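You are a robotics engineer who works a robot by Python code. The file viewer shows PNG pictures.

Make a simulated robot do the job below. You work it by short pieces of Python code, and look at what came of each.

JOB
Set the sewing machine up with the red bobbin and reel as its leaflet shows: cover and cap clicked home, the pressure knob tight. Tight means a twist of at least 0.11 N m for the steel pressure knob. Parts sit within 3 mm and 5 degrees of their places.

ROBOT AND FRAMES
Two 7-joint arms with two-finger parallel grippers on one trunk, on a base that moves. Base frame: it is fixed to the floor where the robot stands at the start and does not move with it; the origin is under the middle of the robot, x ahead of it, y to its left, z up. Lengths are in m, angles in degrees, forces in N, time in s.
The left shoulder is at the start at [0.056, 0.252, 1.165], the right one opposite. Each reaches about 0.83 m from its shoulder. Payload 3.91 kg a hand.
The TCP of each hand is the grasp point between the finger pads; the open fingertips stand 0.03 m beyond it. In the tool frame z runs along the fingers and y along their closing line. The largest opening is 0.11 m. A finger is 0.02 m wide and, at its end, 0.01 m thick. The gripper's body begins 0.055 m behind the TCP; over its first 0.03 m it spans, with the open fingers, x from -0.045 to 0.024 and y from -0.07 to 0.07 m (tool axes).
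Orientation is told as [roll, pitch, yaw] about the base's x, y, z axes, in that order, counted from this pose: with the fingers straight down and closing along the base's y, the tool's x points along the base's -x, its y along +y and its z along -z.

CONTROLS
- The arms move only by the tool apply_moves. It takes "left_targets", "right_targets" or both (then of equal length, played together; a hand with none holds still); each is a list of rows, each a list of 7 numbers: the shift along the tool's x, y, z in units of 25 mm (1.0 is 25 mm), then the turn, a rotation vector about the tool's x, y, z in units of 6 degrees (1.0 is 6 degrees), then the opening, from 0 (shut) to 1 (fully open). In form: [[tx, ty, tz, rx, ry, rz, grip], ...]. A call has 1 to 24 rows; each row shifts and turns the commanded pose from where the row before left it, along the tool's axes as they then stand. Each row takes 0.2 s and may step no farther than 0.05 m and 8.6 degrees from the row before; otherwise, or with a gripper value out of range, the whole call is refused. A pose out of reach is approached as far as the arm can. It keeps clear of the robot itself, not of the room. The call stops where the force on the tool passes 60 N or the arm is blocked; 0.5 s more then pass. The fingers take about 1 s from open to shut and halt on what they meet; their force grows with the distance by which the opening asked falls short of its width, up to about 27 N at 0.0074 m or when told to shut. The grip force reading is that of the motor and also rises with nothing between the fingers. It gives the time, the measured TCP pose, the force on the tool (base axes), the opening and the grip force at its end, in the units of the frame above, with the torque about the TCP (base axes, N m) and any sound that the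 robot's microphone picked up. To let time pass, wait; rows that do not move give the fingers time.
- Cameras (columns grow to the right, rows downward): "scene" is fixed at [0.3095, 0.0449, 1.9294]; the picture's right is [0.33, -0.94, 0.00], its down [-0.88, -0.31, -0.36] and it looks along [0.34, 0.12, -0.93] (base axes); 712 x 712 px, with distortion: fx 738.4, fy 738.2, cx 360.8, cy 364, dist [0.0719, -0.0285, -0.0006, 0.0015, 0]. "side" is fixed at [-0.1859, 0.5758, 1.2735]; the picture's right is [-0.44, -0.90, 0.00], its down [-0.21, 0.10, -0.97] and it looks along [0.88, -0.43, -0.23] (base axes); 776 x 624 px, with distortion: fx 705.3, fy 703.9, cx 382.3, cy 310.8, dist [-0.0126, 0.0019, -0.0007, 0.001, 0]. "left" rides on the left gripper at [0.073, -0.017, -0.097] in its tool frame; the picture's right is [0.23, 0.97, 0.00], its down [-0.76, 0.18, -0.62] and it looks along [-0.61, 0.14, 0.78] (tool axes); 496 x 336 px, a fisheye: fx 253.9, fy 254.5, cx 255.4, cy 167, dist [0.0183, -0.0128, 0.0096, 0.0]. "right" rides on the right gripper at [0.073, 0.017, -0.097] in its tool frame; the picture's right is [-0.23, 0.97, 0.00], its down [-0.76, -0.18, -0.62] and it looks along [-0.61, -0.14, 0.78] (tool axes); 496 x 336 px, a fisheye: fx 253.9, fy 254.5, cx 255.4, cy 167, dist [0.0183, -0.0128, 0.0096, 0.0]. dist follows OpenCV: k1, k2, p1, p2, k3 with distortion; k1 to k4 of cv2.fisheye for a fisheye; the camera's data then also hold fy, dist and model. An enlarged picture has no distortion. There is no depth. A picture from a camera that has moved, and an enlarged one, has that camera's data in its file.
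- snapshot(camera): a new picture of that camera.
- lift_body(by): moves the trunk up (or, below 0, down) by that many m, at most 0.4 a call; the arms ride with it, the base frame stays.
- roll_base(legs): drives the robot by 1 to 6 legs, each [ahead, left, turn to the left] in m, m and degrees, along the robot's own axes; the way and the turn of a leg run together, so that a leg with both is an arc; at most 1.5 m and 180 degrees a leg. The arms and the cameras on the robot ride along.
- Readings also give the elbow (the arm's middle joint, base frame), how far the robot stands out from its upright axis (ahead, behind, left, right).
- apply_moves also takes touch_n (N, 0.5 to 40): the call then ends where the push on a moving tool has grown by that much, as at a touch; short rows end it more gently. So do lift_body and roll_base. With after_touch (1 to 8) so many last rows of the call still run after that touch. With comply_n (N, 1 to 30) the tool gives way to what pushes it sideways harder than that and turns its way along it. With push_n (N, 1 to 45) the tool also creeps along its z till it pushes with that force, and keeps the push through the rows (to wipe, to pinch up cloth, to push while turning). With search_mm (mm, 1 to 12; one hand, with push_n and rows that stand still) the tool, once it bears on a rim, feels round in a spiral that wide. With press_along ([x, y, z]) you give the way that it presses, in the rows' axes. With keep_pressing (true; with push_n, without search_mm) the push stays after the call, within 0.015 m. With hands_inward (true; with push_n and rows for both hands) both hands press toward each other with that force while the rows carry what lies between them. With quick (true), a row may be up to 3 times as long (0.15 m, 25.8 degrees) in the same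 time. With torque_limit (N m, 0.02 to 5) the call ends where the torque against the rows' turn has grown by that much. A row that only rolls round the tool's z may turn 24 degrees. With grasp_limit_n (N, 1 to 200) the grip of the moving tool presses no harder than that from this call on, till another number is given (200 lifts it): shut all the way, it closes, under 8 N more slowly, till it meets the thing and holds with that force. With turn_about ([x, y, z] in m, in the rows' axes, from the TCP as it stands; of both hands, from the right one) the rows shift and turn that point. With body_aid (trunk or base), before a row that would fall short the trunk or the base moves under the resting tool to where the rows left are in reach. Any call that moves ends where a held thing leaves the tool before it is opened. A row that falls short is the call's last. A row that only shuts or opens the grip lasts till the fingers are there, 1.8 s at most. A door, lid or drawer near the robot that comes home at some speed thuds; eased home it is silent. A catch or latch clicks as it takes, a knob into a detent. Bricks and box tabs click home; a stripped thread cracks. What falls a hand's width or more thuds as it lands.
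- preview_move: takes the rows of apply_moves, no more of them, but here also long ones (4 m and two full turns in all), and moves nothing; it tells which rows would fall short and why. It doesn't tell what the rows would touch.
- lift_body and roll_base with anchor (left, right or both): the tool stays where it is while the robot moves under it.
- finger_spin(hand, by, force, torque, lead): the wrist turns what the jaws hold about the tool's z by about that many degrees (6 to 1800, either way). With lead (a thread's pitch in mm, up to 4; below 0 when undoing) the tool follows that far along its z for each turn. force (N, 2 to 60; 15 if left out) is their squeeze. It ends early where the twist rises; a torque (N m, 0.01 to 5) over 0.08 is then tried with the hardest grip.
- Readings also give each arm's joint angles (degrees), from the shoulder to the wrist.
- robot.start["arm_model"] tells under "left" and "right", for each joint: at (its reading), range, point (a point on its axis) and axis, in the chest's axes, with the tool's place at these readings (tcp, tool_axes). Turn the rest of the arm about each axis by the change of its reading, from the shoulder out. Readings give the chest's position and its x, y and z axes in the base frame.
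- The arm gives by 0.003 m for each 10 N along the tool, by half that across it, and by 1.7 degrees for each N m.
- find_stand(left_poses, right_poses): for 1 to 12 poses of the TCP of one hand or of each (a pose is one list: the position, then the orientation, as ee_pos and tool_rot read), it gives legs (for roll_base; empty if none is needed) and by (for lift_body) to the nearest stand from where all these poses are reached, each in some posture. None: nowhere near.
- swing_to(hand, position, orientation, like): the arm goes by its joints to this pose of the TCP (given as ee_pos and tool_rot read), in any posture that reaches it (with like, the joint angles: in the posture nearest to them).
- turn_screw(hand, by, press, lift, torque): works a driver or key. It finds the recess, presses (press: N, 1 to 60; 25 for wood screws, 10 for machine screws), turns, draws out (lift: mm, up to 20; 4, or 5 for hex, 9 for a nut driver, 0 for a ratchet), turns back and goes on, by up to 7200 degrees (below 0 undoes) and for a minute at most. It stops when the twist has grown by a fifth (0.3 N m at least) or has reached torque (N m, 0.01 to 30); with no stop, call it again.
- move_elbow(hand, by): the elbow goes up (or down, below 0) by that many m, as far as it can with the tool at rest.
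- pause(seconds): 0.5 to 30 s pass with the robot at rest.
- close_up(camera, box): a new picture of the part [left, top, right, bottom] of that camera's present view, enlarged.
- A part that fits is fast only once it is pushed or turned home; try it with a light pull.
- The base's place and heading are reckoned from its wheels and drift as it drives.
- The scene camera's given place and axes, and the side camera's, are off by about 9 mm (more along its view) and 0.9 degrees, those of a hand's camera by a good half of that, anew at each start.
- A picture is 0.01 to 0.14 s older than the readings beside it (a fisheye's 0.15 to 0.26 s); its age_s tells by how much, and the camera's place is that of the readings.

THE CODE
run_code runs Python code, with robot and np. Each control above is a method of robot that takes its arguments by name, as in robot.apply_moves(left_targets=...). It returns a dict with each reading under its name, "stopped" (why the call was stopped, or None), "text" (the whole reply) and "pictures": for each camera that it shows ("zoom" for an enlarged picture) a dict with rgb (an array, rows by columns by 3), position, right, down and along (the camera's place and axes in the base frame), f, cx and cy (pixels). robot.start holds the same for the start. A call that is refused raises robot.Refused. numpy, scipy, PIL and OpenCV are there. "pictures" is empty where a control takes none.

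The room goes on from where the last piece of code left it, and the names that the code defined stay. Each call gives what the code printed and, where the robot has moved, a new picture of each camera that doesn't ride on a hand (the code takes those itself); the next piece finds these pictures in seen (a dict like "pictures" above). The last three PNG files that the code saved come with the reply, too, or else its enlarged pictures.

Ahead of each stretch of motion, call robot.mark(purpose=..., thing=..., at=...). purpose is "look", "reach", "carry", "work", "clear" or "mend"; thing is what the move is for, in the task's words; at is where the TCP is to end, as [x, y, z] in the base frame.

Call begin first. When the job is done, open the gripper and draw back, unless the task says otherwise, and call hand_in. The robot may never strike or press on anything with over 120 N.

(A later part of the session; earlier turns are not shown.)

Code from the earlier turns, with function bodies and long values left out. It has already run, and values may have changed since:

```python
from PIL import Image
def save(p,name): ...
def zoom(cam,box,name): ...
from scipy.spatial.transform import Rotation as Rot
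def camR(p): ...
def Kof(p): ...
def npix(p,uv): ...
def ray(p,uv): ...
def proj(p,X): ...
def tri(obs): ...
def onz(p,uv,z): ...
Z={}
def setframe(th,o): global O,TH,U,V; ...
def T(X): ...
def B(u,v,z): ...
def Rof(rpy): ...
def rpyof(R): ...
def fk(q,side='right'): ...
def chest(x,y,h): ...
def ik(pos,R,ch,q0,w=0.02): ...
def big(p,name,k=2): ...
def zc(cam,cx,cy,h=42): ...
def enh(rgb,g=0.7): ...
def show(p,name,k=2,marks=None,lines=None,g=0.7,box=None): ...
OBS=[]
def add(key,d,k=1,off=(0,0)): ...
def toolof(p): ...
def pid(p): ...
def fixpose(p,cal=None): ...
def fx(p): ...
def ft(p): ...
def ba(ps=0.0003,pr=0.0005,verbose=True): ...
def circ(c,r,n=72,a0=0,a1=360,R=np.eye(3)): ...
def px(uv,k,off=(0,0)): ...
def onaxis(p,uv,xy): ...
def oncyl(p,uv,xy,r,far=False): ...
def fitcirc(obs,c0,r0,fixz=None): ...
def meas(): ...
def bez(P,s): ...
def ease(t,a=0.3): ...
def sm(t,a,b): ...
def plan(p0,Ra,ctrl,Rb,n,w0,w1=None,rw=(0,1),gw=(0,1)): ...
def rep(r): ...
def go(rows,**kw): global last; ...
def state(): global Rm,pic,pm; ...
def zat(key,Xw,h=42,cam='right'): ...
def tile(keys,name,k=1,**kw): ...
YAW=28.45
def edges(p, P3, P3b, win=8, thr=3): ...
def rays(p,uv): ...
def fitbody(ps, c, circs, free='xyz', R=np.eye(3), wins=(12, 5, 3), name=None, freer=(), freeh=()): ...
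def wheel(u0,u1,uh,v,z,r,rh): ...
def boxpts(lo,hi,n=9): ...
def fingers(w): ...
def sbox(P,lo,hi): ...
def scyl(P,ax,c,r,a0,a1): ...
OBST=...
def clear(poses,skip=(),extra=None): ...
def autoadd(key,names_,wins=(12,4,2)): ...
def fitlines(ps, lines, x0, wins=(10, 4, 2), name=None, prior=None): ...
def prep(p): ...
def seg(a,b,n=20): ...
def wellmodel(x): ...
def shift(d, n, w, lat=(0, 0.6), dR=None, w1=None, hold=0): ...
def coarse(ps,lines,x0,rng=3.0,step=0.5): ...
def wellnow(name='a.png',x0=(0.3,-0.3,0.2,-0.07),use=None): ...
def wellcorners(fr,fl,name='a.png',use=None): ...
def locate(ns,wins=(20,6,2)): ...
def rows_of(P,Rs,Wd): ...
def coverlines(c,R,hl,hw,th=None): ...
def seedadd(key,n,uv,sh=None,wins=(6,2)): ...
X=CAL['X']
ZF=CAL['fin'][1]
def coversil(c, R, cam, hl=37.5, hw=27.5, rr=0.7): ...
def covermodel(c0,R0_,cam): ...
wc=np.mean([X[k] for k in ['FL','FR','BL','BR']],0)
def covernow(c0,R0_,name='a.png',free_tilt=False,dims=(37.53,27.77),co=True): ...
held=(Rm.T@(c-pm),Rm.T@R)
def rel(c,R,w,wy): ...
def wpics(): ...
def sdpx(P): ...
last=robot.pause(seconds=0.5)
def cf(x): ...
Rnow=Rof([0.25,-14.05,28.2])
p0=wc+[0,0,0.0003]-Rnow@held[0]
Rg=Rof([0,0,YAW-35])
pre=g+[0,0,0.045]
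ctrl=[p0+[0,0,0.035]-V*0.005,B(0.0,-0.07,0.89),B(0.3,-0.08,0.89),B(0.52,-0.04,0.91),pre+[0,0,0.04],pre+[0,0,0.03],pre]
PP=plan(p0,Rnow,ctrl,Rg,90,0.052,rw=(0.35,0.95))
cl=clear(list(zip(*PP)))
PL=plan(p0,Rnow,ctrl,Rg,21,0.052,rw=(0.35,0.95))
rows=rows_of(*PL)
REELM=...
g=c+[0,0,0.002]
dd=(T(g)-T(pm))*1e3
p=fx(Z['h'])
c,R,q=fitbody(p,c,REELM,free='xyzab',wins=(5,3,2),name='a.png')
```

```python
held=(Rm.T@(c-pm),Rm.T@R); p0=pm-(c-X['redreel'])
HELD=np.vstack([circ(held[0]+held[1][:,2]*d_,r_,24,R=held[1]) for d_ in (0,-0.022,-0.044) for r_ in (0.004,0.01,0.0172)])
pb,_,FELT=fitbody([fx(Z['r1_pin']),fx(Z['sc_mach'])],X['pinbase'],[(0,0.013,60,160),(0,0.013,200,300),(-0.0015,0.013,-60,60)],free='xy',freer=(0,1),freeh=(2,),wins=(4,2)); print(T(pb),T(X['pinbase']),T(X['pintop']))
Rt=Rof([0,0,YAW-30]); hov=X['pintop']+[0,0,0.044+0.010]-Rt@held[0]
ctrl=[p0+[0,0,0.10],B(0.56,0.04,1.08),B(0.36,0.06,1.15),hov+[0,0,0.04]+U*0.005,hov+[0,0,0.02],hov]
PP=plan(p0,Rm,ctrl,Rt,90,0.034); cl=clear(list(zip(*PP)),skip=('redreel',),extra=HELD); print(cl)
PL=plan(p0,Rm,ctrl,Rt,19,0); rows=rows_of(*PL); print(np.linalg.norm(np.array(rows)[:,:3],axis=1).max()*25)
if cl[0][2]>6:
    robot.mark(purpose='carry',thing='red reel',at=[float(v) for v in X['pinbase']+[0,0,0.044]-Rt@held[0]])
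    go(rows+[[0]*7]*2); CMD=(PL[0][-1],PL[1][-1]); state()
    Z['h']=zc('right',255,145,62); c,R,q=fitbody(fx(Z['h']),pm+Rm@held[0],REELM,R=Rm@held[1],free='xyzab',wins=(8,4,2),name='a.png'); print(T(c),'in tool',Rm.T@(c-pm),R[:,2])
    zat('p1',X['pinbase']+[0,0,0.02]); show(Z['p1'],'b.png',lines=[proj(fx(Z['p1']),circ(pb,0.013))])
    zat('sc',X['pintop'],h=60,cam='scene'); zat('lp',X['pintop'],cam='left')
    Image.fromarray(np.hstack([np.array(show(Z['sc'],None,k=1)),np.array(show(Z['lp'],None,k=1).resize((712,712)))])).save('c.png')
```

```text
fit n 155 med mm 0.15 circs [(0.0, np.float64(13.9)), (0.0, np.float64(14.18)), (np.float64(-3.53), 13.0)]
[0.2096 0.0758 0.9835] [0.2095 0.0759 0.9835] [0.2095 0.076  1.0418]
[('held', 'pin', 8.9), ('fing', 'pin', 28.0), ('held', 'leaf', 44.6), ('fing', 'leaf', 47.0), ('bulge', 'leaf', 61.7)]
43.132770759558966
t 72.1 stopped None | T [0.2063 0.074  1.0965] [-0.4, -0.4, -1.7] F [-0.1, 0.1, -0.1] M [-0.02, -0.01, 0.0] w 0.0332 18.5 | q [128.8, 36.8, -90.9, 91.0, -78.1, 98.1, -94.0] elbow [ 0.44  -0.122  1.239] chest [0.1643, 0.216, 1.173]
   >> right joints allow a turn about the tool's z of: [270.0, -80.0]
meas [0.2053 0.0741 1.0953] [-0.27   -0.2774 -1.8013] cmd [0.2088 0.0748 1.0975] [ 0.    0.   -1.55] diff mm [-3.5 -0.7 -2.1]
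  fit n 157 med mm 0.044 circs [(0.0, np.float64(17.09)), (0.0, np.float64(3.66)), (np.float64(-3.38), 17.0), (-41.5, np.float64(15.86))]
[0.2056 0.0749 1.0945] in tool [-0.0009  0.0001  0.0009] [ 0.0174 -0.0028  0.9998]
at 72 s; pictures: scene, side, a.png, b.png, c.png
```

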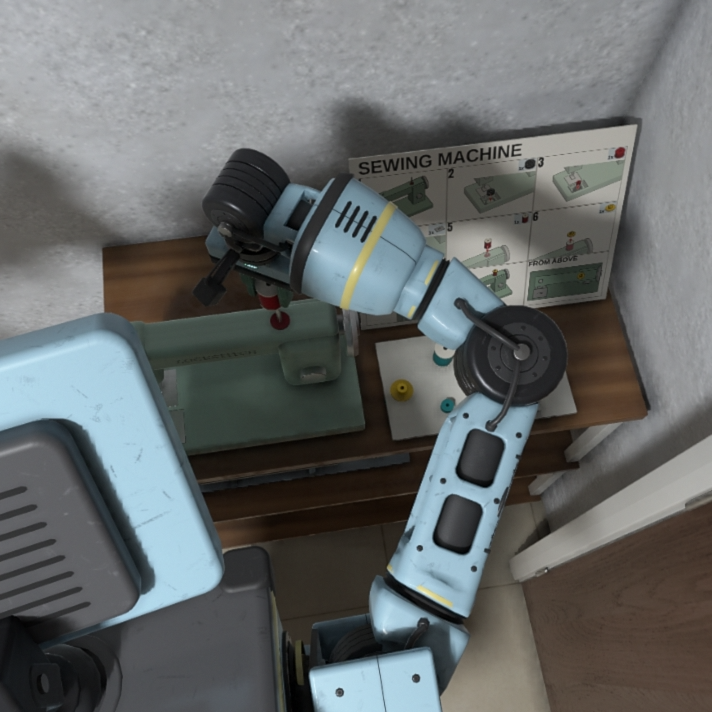

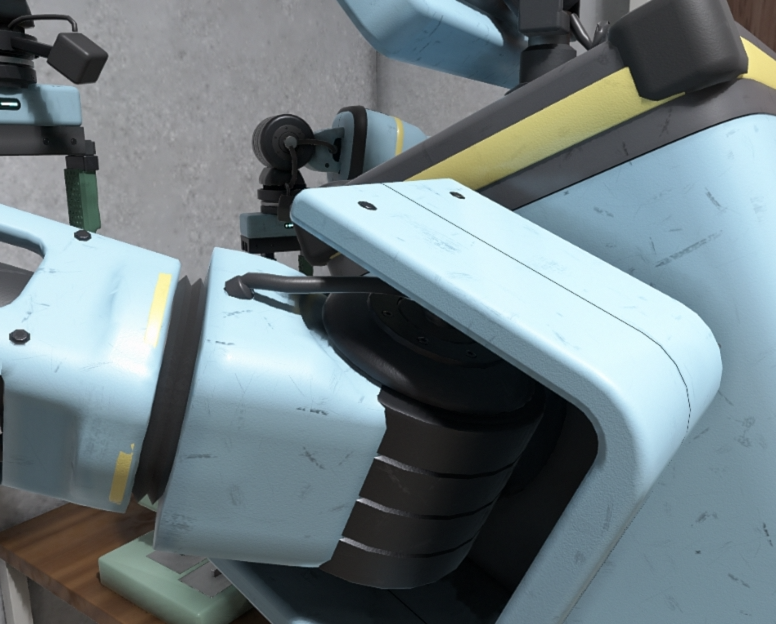

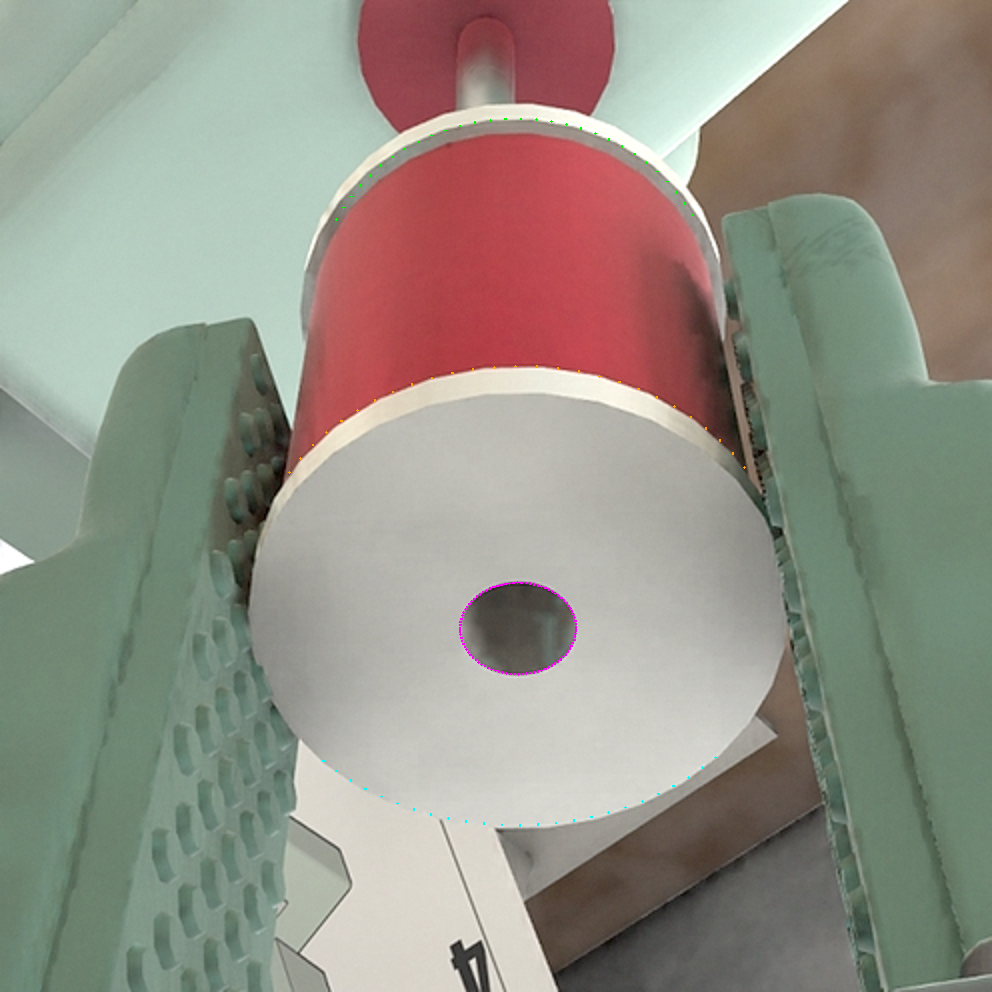

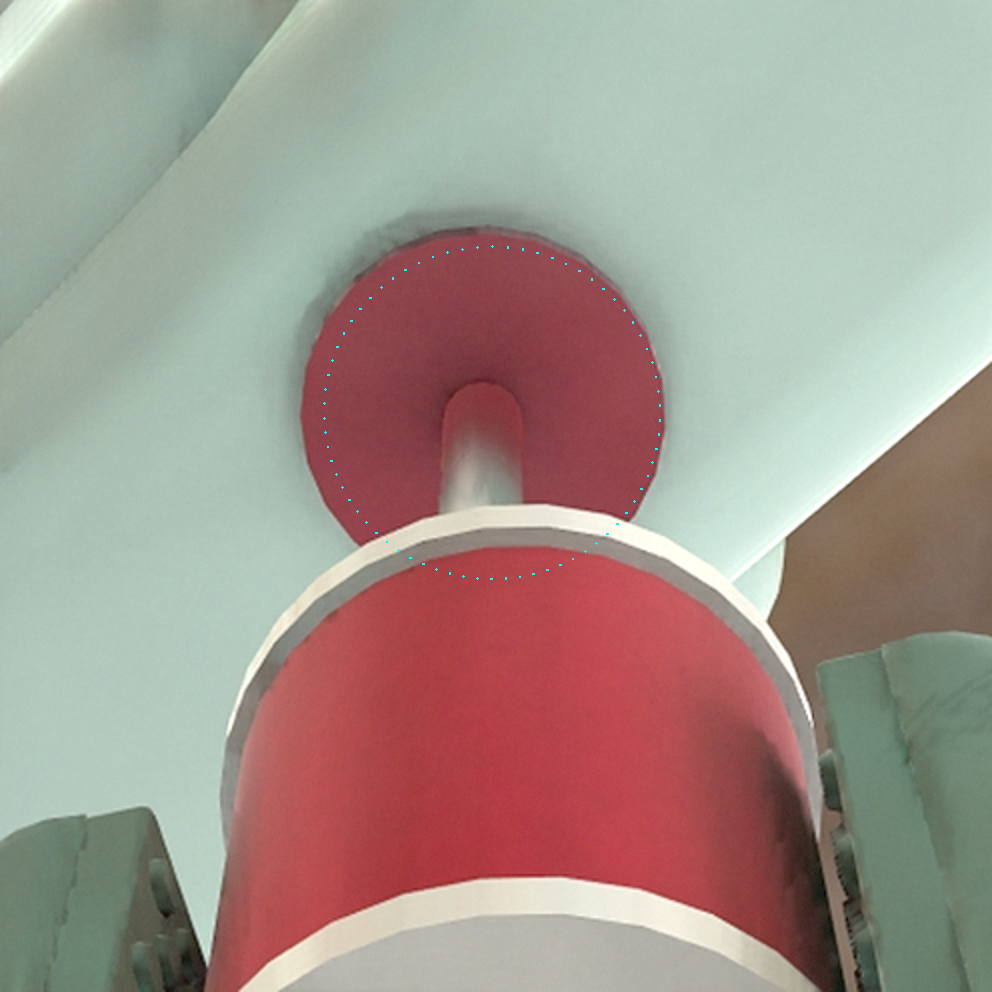

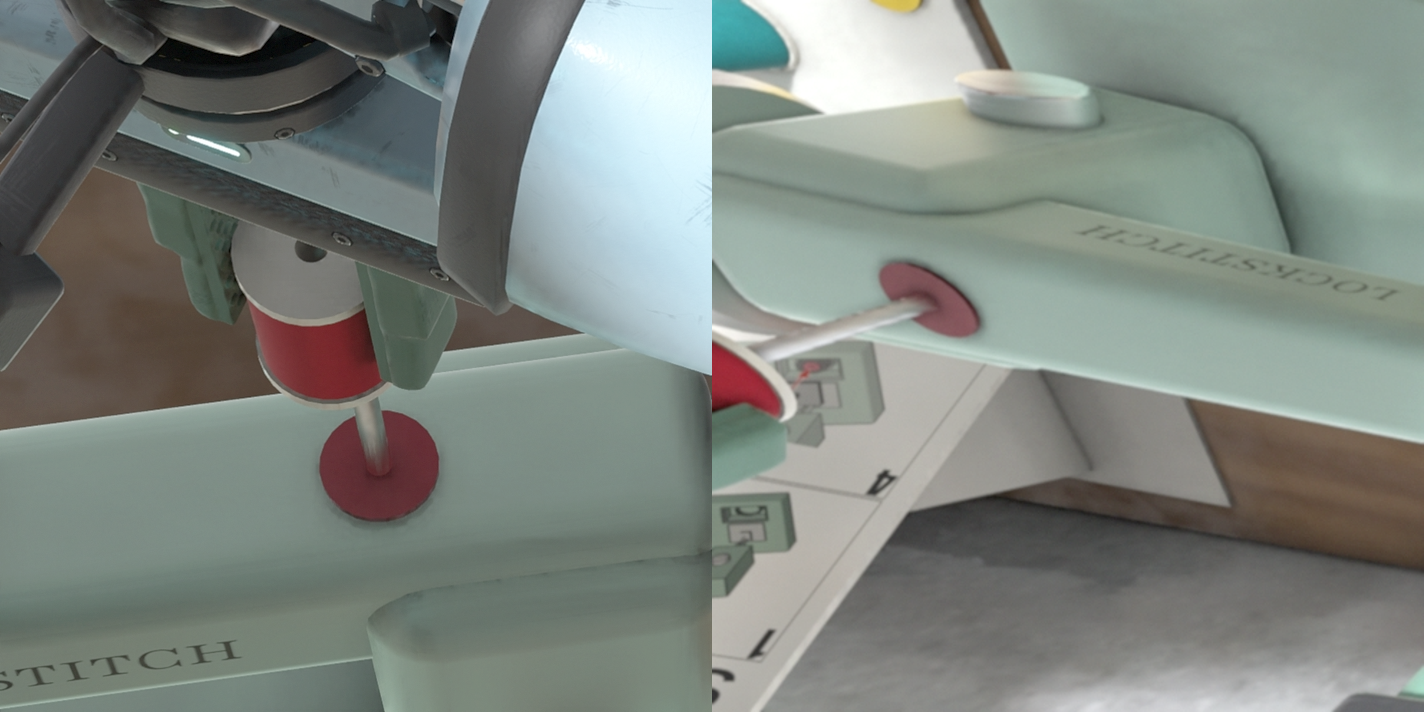

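```python
pb,_,FELT=fitbody([fx(Z['r1_pin']),fx(Z['sc'])],X['pinbase'],[(0,0.014,85,135),(0,0.014,225,275),(-0.0015,0.014,-70,70)],free='xyz',freer=(0,1,2),wins=(4,2)); print(T(pb))
FELT=[(0,0.014,85,135),(0,0.014,225,275),(-0.0015,0.014,-75,75)]
pb,_,_=fitbody([fx(Z['r1_pin']),fx(Z['sc']),fx(Z['lp'])],X['pinbase'],FELT,free='xyz',wins=(4,2)); print('world felt',T(pb))
f1,_,_=fitbody(fx(Z['p1']),pb,FELT,free='xyz',wins=(10,4,2),name='a.png'); print('hand felt',T(f1))
f2,_,_=fitbody(fx(Z['p1']),pb,FELT,free='xy',wins=(10,4,2)); print('hand felt z fixed',T(f2))
REELB=REELM[:3]+[(-0.044,0.017,-70,70)]
c,R,q=fitbody(fx(Z['h']),pm+Rm@held[0],REELB,R=Rm@held[1],free='xyzab',wins=(3,2)); print('in tool',Rm.T@(c-pm),'axis',np.degrees(R[:,2]@np.array([U,V]).T),'before',np.degrees((Rm@held[1])[:,2]@np.array([U,V]).T))
c,R=pm+Rm@held[0],Rm@held[1]; bot=c-R[:,2]*0.044; print('bottom',T(bot),'top',T(c))
zat('lp2',X['pintop']+[0,0,0.02],cam='left')
c2,R2,q=fitbody([fx(Z['sc']),fx(Z['lp2'])],c-(f1-pb),[(-0.0034,0.017,-70,30),(-0.044,0.017,-70,50)],R=R,free='xyz',wins=(3,2)); print('outside cams: bottom',T(c2-R2[:,2]*0.044))
L=[circ(c2-R2[:,2]*0.044,0.017),circ(c2-R2[:,2]*0.0034,0.017),circ(pb,0.014)]
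Image.fromarray(np.hstack([np.array(show(Z['sc'],None,k=3,box=[200,210,500,540],lines=[proj(fx(Z['sc']),l) for l in L])),np.array(show(Z['lp2'],None,k=3,box=[0,100,300,430],lines=[proj(fx(Z['lp2']),l) for l in L]))])).save('b.png')
```

```text
fit n 118 med mm 0.098 circs [(0.0, np.float64(13.81)), (0.0, np.float64(14.13)), (-1.5, np.float64(14.07))]
[0.2096 0.0757 0.9843]
  fit n 132 med mm 0.124 circs [(0.0, 14.0), (0.0, 14.0), (-1.5, 14.0)]
world felt [0.2095 0.0758 0.9842]
  fit n 47 med mm 0.037 circs [(0.0, 14.0), (0.0, 14.0), (-1.5, 14.0)]
hand felt [0.2098 0.075  0.9849]
  fit n 48 med mm 0.038 circs [(0.0, 14.0), (0.0, 14.0), (-1.5, 14.0)]
hand felt z fixed [0.21   0.0751 0.9842]
  fit n 168 med mm 0.03 circs [(0.0, np.float64(17.09)), (0.0, np.float64(3.66)), (np.float64(-3.38), 17.0), (-44.0, 17.0)]
in tool [-0.0013 -0.      0.0015] axis [-0.3737  0.0623] before [-0.5313 -0.0476]
bottom [0.2064 0.0753 1.0497] top [0.206  0.0753 1.0937]
  fit n 53 med mm 0.049 circs [(-3.4, 17.0), (-44.0, 17.0)]
outside cams: bottom [0.2054 0.076  1.0495]
at 72 s; pictures: a.png, b.png
```

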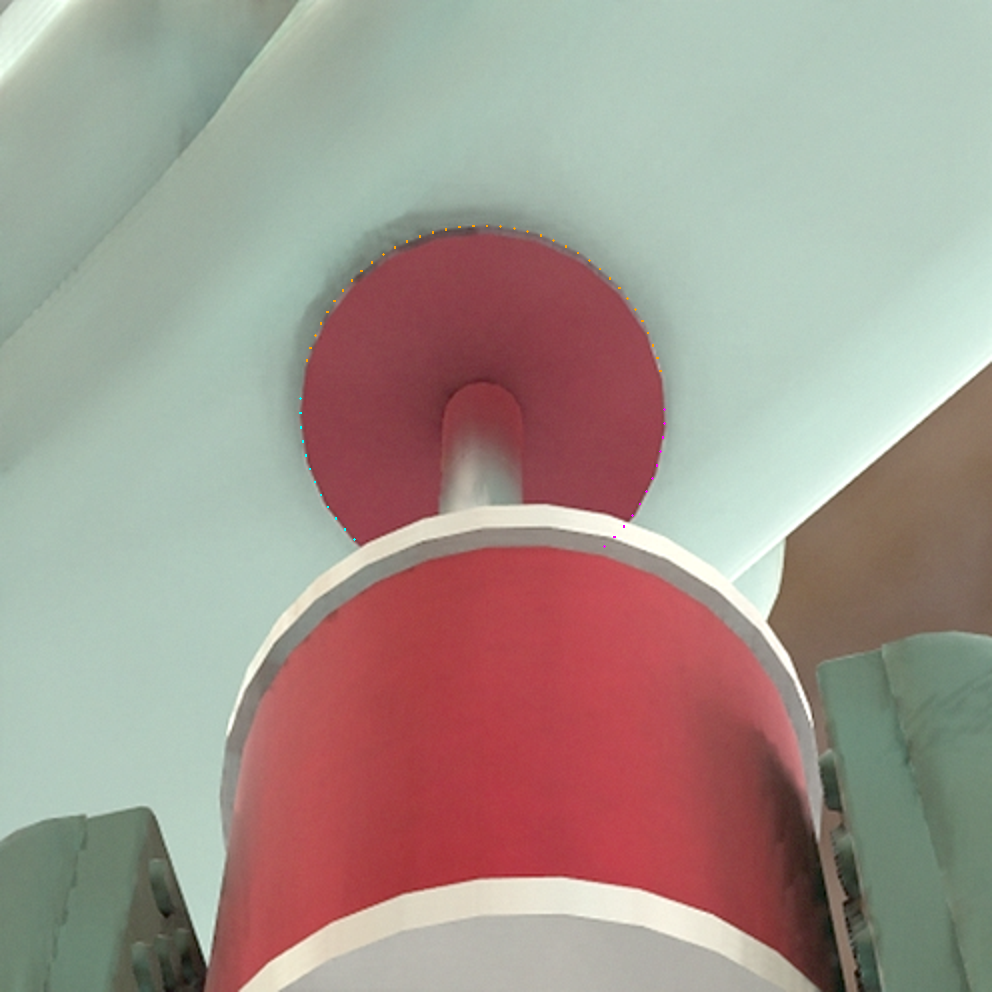

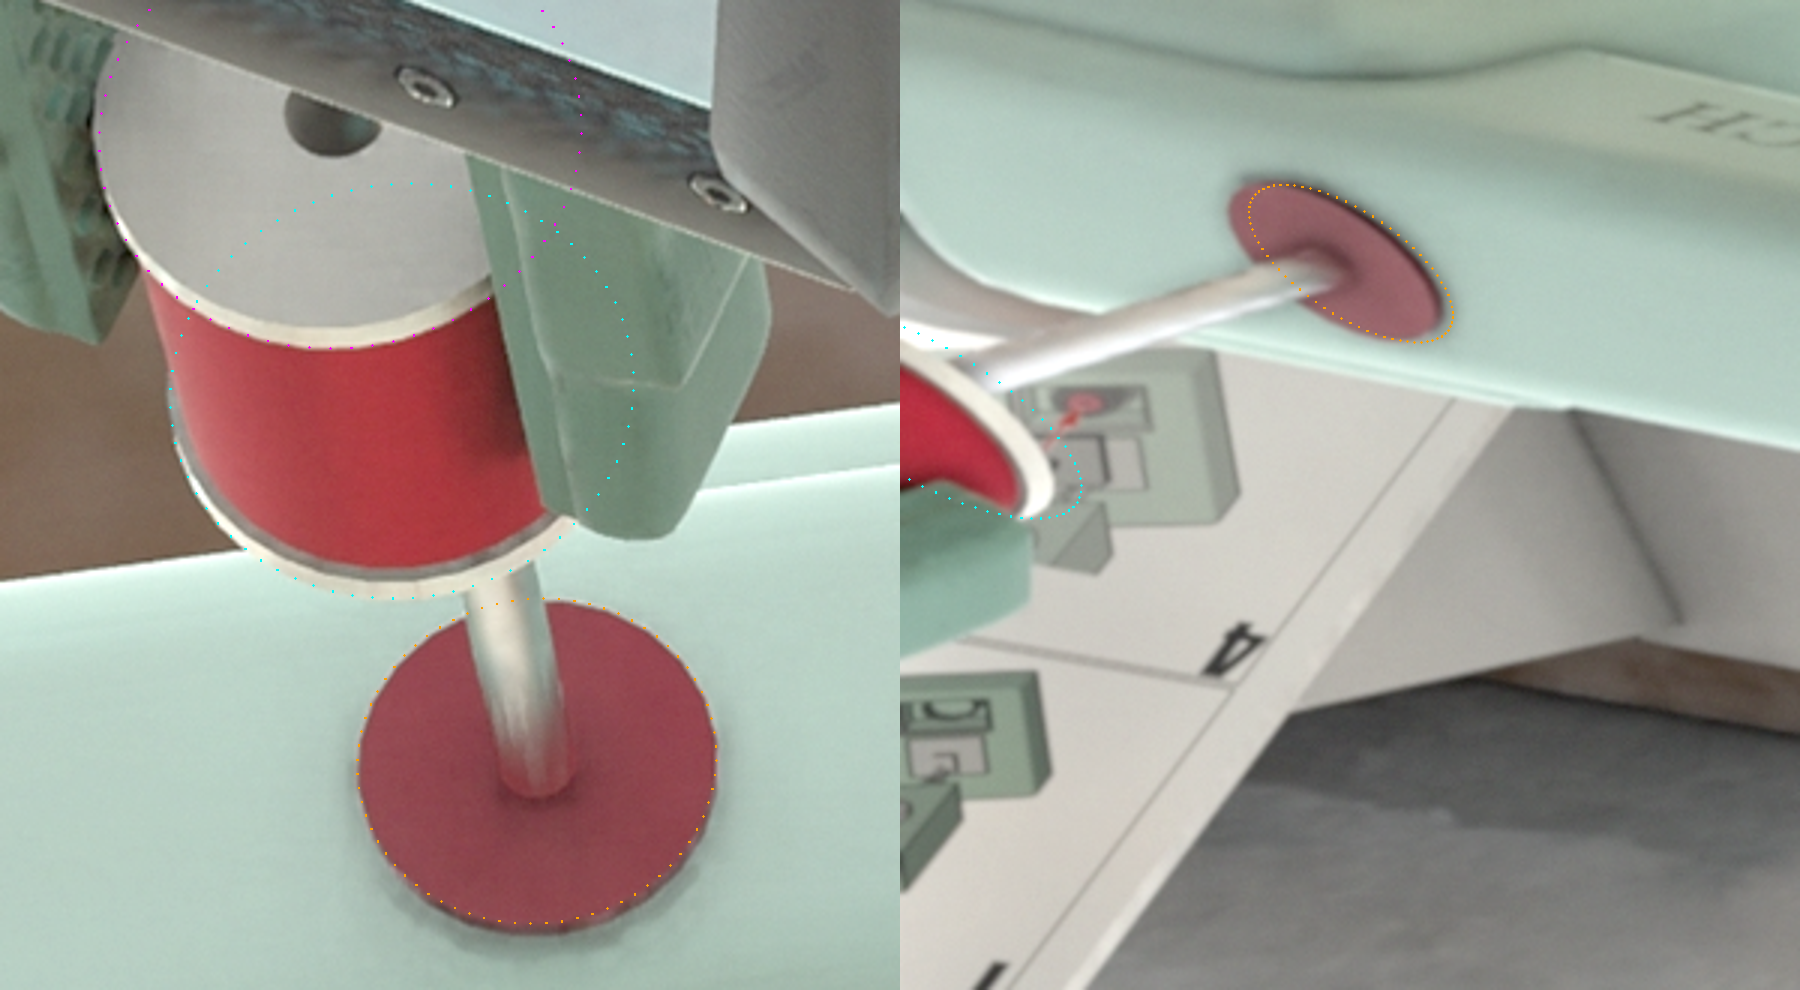

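```python
def level(n,k=1.0):
    return Rot.from_rotvec(np.cross(n,[0,0,1])*k).as_matrix()
def reelcheck():
    global c,R
    state(); zat('p1',X['pinbase']+[0,0,0.02]); zat('sc',X['pintop'],h=60,cam='scene')
    f1,_,_=fitbody(fx(Z['p1']),pb,FELT,free='xy',wins=(16,6)); f1,_,_=fitbody(fx(Z['p1']),f1,FELT,free='xyz',wins=(4,2),name='a.png')
    c,R=pm+Rm@held[0],Rm@held[1]; bot=c-R[:,2]*0.044; print('felt',T(f1),'hand: need',((T(f1)-T(bot))*1e3).round(2),'axis',np.degrees(R[:,2]@np.array([U,V]).T))
    c2,R2,q=fitbody([fx(Z['sc'])],c-(f1-pb),[(-0.0034,0.017,-85,30),(-0.044,0.017,-75,45)],R=R,free='xy',wins=(3,2)); print('scene: need',((T(pb)-T(c2-R2[:,2]*0.044))*1e3).round(2))
    return (T(f1)-T(bot))*1e3
go(shift((4.0,-0.25,-5),4,0,dR=level(R[:,2],0.8),hold=3)); need=reelcheck()
```

```text
t 73.6 stopped None | T [0.21   0.0747 1.0928] [0.1, -0.1, -1.8] F [-0.5, -0.2, -0.4] M [0.0, 0.02, -0.02] w 0.0332 17.9 | q [129.1, 37.9, -92.1, 91.7, -77.8, 96.7, -94.5] elbow [ 0.447 -0.125  1.241] chest [0.1641, 0.2159, 1.1736]
   >> right joints allow a turn about the tool's z of: [270.0, -70.0]
meas [0.2122 0.0736 1.092 ] [ 0.1424 -0.0146 -1.8065] cmd [0.2088 0.0748 1.0975] [ 0.    0.   -1.55] diff mm [ 3.4 -1.2 -5.5]
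  fit n 61 med mm 0.096 circs [(0.0, 14.0), (0.0, 14.0), (-1.5, 14.0)]
  fit n 52 med mm 0.042 circs [(0.0, 14.0), (0.0, 14.0), (-1.5, 14.0)]
felt [0.2113 0.0748 0.9856] hand: need [ -1.63  -0.01 -60.72] axis [-0.0426 -0.0284]
  fit n 53 med mm 0.033 circs [(-3.4, 17.0), (-44.0, 17.0)]
scene: need [ -1.09   0.11 -60.72]
at 74 s; pictures: scene, side, a.png
```

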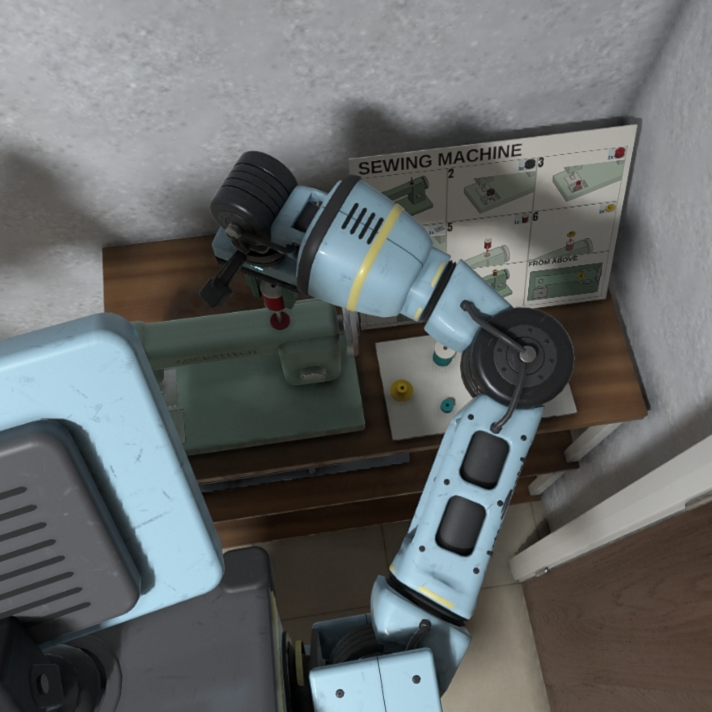

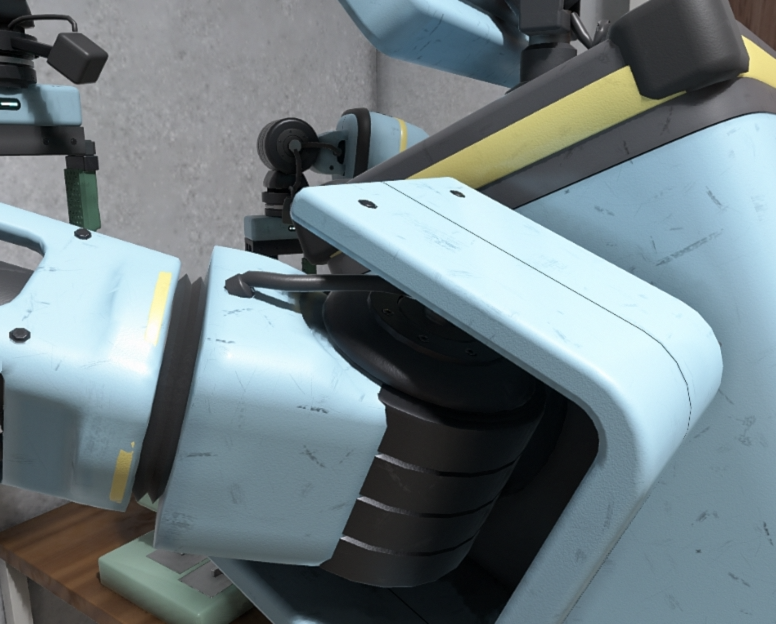

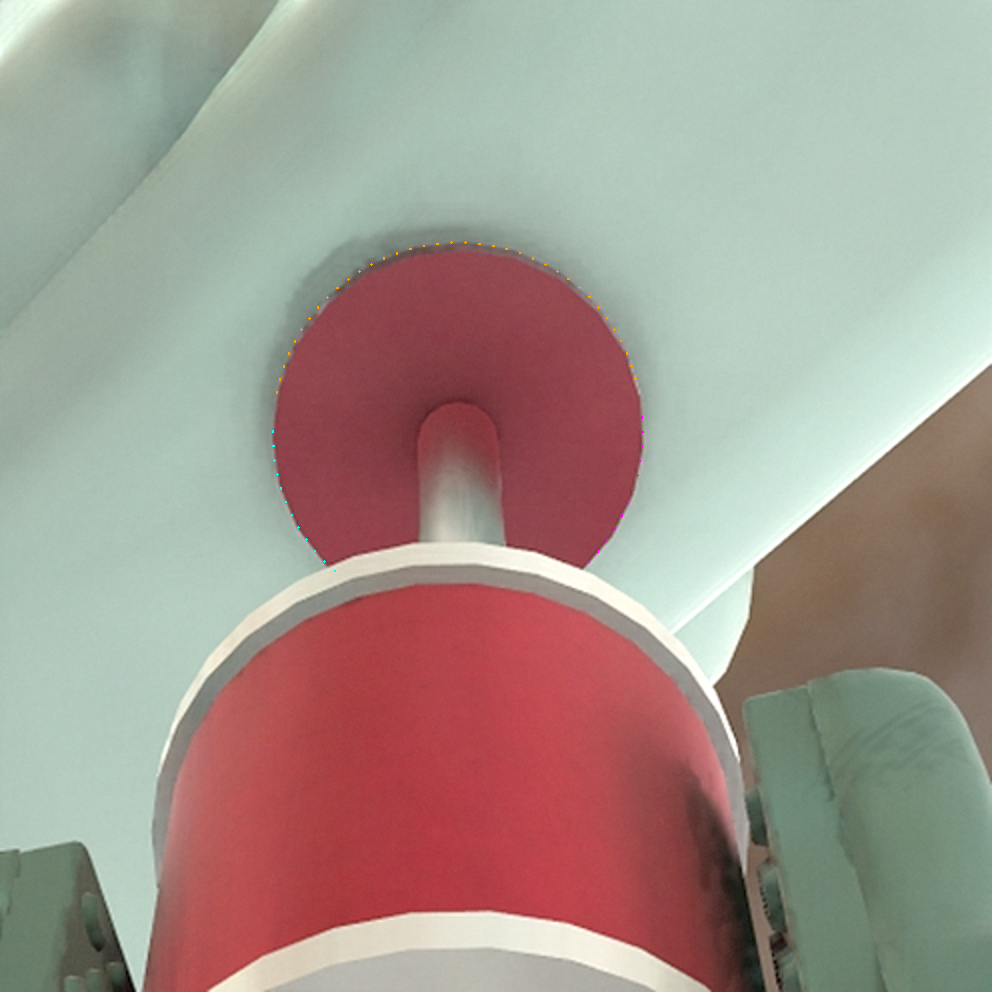

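```python
go(shift((-1.15,0,-0.8),2,0)+shift((0,0,-10),5,0,hold=2),touch_n=3); need=reelcheck()
```

```text
t 75.6 stopped None | T [0.2101 0.0744 1.0812] [0.1, -0.1, -1.8] F [0.1, -0.4, -0.4] M [0.0, 0.02, 0.01] w 0.0332 18.1 | q [128.0, 38.0, -92.4, 92.2, -78.6, 95.7, -94.3] elbow [ 0.446 -0.124  1.235] chest [0.1641, 0.2159, 1.1736]
   >> right joints allow a turn about the tool's z of: [270.0, -70.0]
meas [0.2118 0.0739 1.0813] [ 0.1616 -0.0402 -1.849 ] cmd [0.2088 0.0748 1.0975] [ 0.    0.   -1.55] diff mm [  3.   -0.9 -16.2]
  fit n 57 med mm 0.082 circs [(0.0, 14.0), (0.0, 14.0), (-1.5, 14.0)]
  fit n 48 med mm 0.028 circs [(0.0, 14.0), (0.0, 14.0), (-1.5, 14.0)]
felt [0.2119 0.0747 0.9852] hand: need [ -0.66  -0.46 -50.5 ] axis [-0.039  -0.0602]
  fit n 51 med mm 0.049 circs [(-3.4, 17.0), (-44.0, 17.0)]
scene: need [ -0.29   0.02 -50.5 ]
at 76 s; pictures: scene, side, a.png
```

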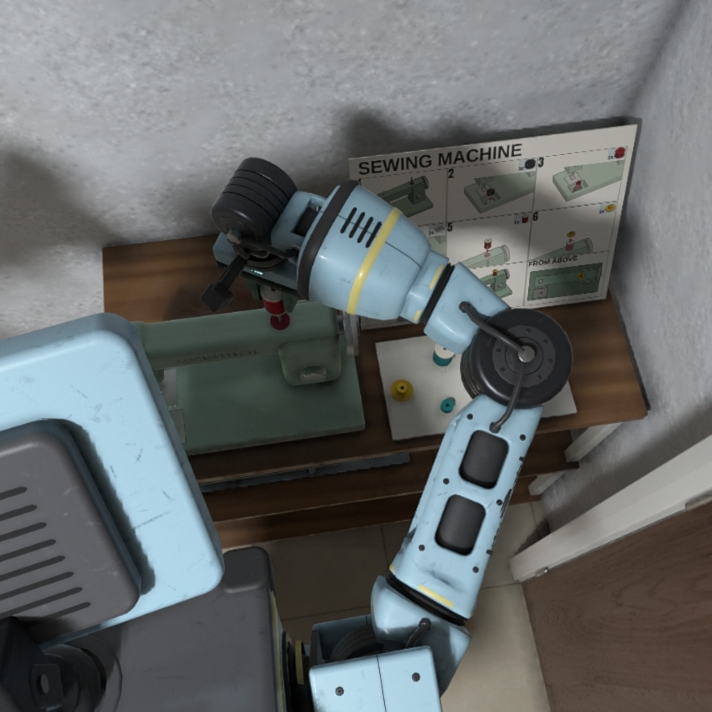

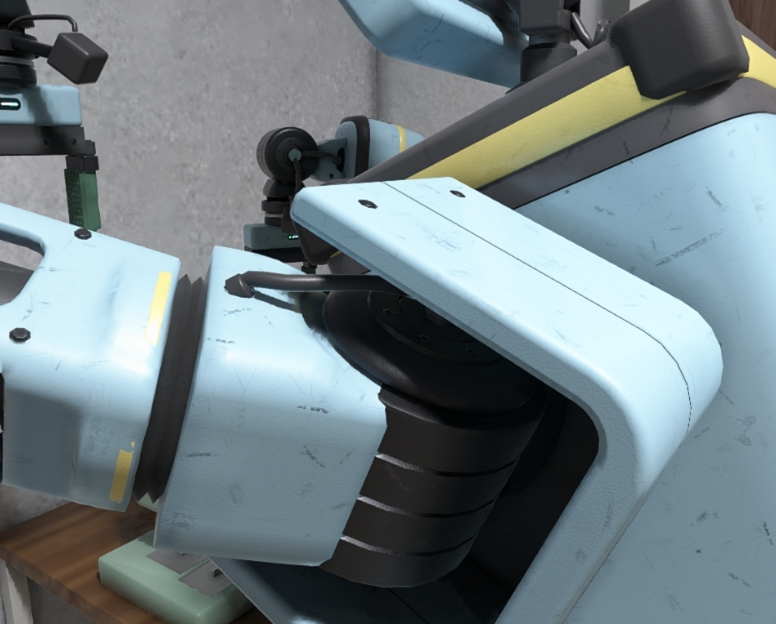

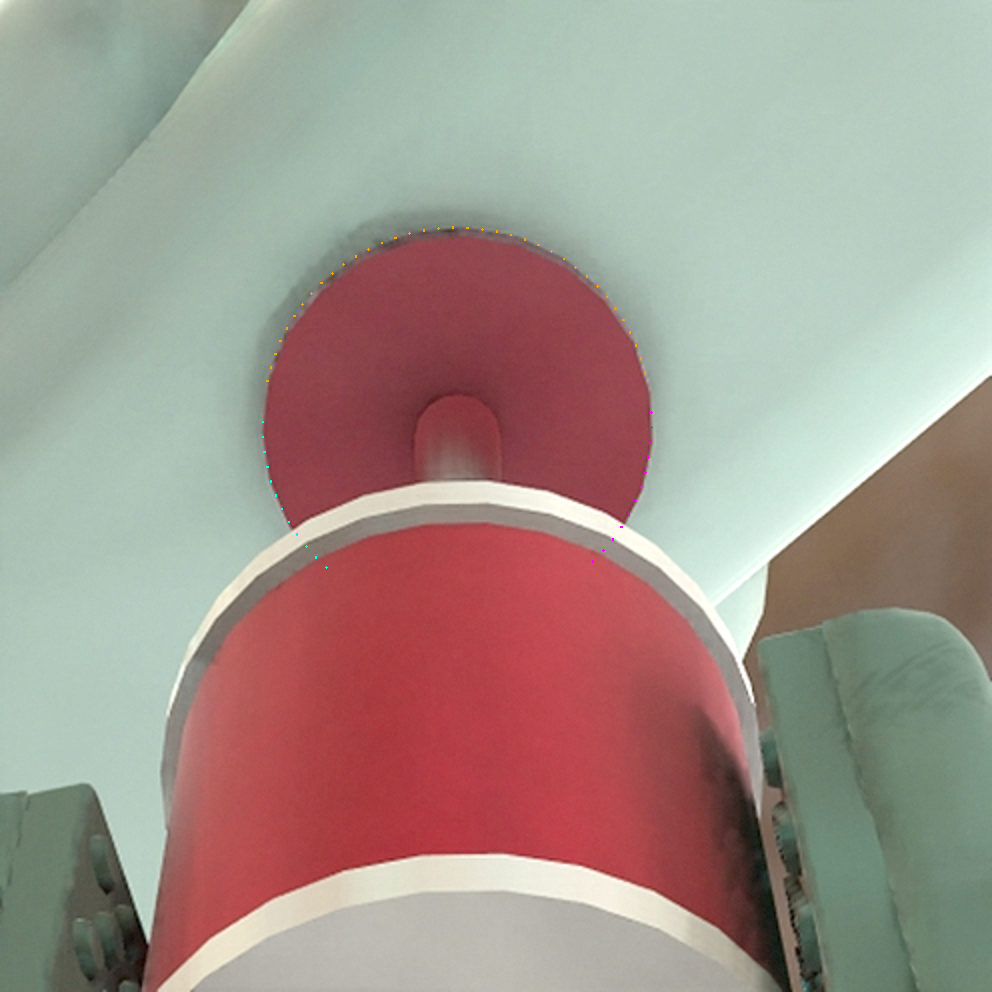

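```python
z0=(pm[2]+last['right_ee_pos'][2])/2
go(shift((-0.35,-0.15,-52),10,0,lat=(0,0.3),hold=1),touch_n=5); state(); print('went',(pm[2]+last['right_ee_pos'][2])/2-z0)
Z['h']=zc('right',255,145,62); c,R,q=fitbody(fx(Z['h']),pm+Rm@held[0],[REELB[i] for i in (0,2,3)],R=Rm@held[1],free='xyz',wins=(4,2),name='a.png'); print('in tool',Rm.T@(c-pm),T(c),'bottom-felt',c[2]-0.044-pb[2])
zat('sc',X['pintop'],h=60,cam='scene'); zat('lp',X['pintop'],cam='left')
Image.fromarray(np.hstack([np.array(show(Z['sc'],None,k=1)),np.array(show(Z['lp'],None,k=1).resize((712,712)))])).save('c.png')
```

```text
t 78.5 stopped None | T [0.2099 0.0743 1.0309] [0.1, -0.1, -1.8] F [0.2, -0.2, 2.3] M [-0.02, 0.05, 0.03] w 0.0332 18.6 | q [123.2, 38.9, -94.0, 94.5, -82.6, 91.2, -93.4] elbow [ 0.452 -0.122  1.21 ] chest [0.1642, 0.2162, 1.1739]
   >> right joints allow a turn about the tool's z of: [270.0, -70.0]
meas [0.2108 0.0732 1.0295] [ 0.2153 -0.0663 -1.8425] cmd [0.2088 0.0748 1.0975] [ 0.    0.   -1.55] diff mm [  2.   -1.6 -67.9]
went -0.051041184171576326
  fit n 82 med mm 0.028 circs [(0.0, np.float64(17.09)), (np.float64(-3.38), 17.0), (-44.0, 17.0)]
in tool [-0.0012  0.      0.0014] [0.2114 0.0742 1.0281] bottom-felt -3.436744917539869e-05
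at 79 s; pictures: scene, side, a.png, c.png
```

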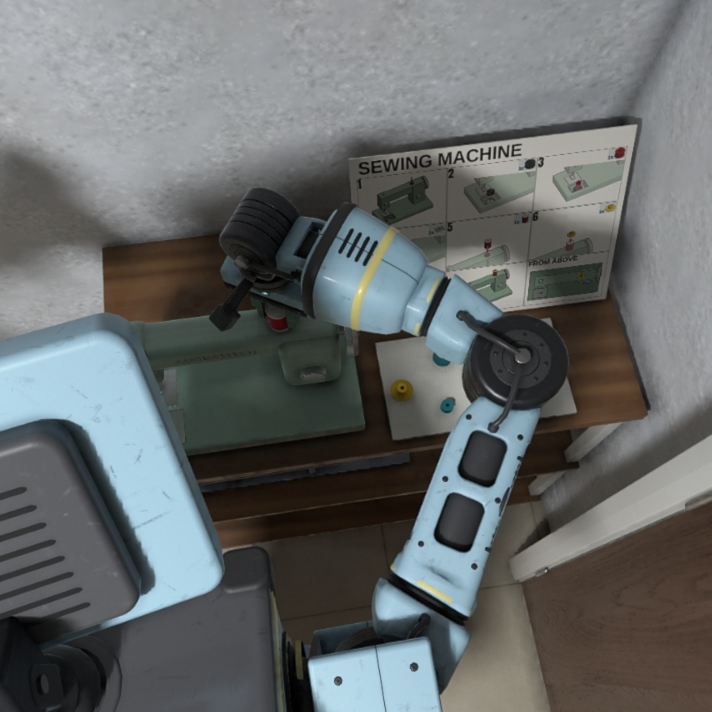

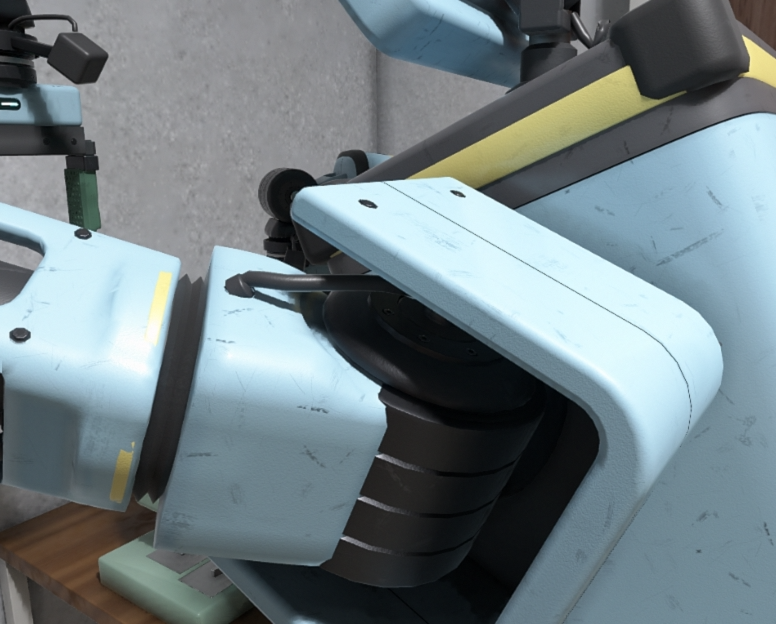

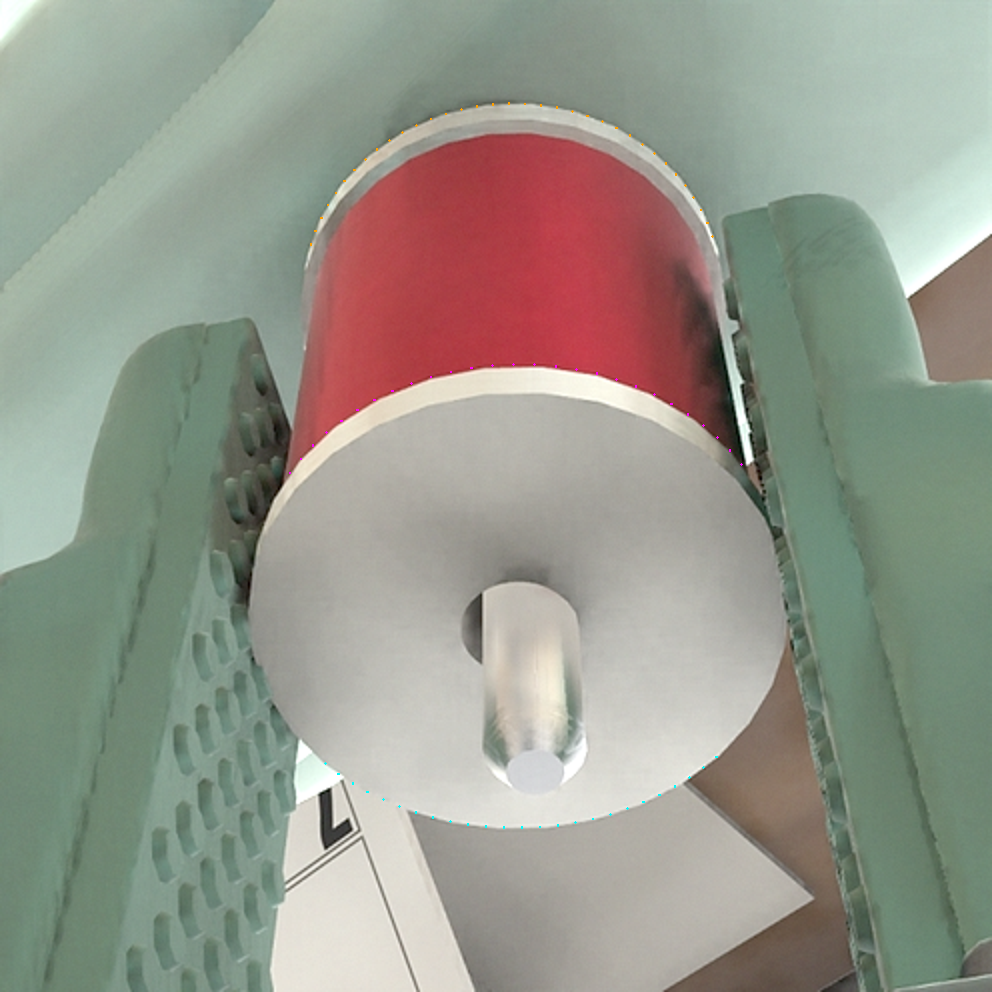

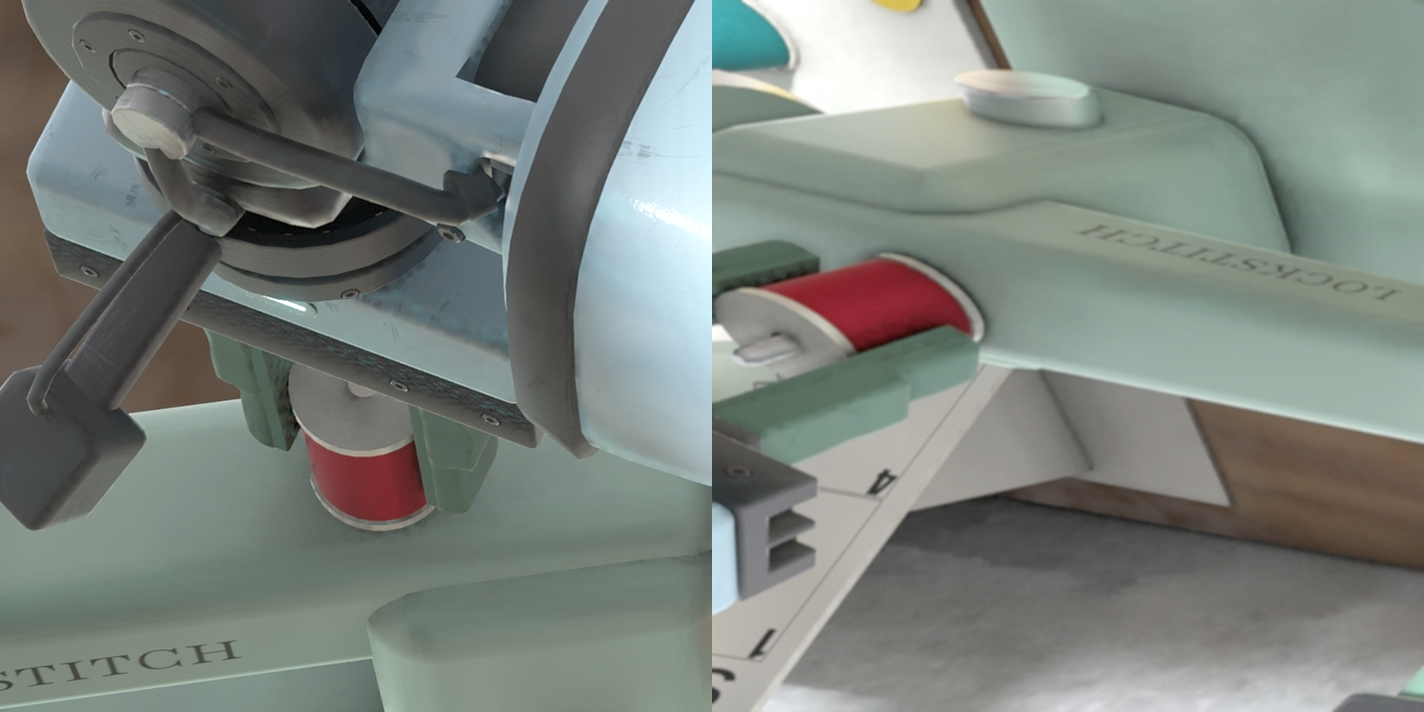

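```python
robot.mark(purpose='clear',thing='red reel',at=[float(v) for v in pm+[0,0,0.05]])
go(shift((0,0,0.8),1,0.05,hold=1)); state()
Z['reel0']=zc('right',255,145,62); Z['reel0b']=zc('right',255,168,42); Z['reel0c']=zc('right',255,100,42); p=fx(Z['reel0'])
REELS=[(0,0.01709,100,260),(-0.00338,0.017,-70,70),(-0.044,0.017,-70,70)]
cr,Rr,q=fitbody([p,fx(Z['reel0b']),fx(Z['reel0c'])],pm+Rm@held[0],REELS,free='xyz',wins=(10,4,2),name='a.png'); print('reel',T(cr))
show(Z['reel0b'],'b.png')
zat('sc',X['cap'],h=60,cam='scene'); autoadd('sc',['cap'],(8,3,2)); OBS.pop()
p0=pm-(cr-(pb+[0,0,0.044]+U*0.0006))
Rg=Rof([0,0,YAW-8]); g=X['cap']+[0,0,ZF-0.0100]; pre=g+[0,0,0.030]+U*0.002
ctrl=[p0+[0,0,0.07],p0+[0,0,0.10]+U*0.01-V*0.01,B(0.33,-0.01,1.12),B(0.41,-0.01,1.05),pre+[0,0,0.07]+U*0.01-V*0.005,pre+[0,0,0.03],pre]
OBST.pop('redreel'); OBST['reel']=lambda P:scyl(P,2,[0.21,0.076],0.0172,0.98,1.0285)
PP=plan(p0,Rm,ctrl,Rg,90,0.05,0.032,rw=(0.2,0.9),gw=(0.4,0.6)); cl=clear(list(zip(*PP))); print(cl)
PL=plan(p0,Rm,ctrl,Rg,18,0.05,0.032,rw=(0.2,0.9),gw=(0.4,0.6)); rows=rows_of(*PL); print(T(PL[0]))
```

```text
t 79.3 stopped None | T [0.2109 0.0727 1.0298] [0.1, -0.1, -1.8] F [-0.2, 1.1, -0.2] M [0.01, -0.02, -0.04] w 0.0501 0.1 | q [123.1, 38.9, -94.0, 94.6, -82.7, 91.1, -93.4] elbow [ 0.45  -0.121  1.207] chest [0.1643, 0.2162, 1.1738]
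   >> right joints allow a turn about the tool's z of: [270.0, -70.0]
meas [0.2102 0.0735 1.0288] [ 0.2005 -0.0544 -1.8644] cmd [0.2088 0.0748 1.0975] [ 0.    0.   -1.55] diff mm [  1.4  -1.4 -68.7]
  fit n 210 med mm 0.038 circs [(0.0, 17.09), (-3.38, 17.0), (-44.0, 17.0)]
reel [0.211  0.0749 1.0283]
sc cap [357.2 359.8] [-0.3 -0.2  0. ] [8.03, 3.28]   fit n 177 med mm 0.001 c
[('fing', 'reel', 5.1), ('fing', 'arm', 11.3), ('fing', 'pin', 11.8), ('fing', 'pillar', 13.3), ('hous', 'hub', 16.9)]
[[0.2093 0.0743 1.0287]
 [0.2093 0.0743 1.0318]
 [0.2095 0.0741 1.041 ]
 [0.2109 0.073  1.0564]
 [0.217  0.0687 1.0766]
 [0.2352 0.0576 1.0938]
 [0.2639 0.0424 1.0973]
 [0.2932 0.0291 1.0887]
 [0.3201 0.0189 1.0719]
 [0.3433 0.0119 1.0489]
 [0.362  0.008  1.0215]
 [0.3757 0.0068 0.9911]
 [0.3845 0.0078 0.9589]
 [0.3888 0.0102 0.9263]
 [0.3893 0.013  0.8986]
 [0.3881 0.0151 0.8771]
 [0.3869 0.0163 0.8617]
 [0.3863 0.0166 0.8524]
 [0.3863 0.0166 0.8493]]
at 79 s; pictures: scene, side, a.png, b.png
```

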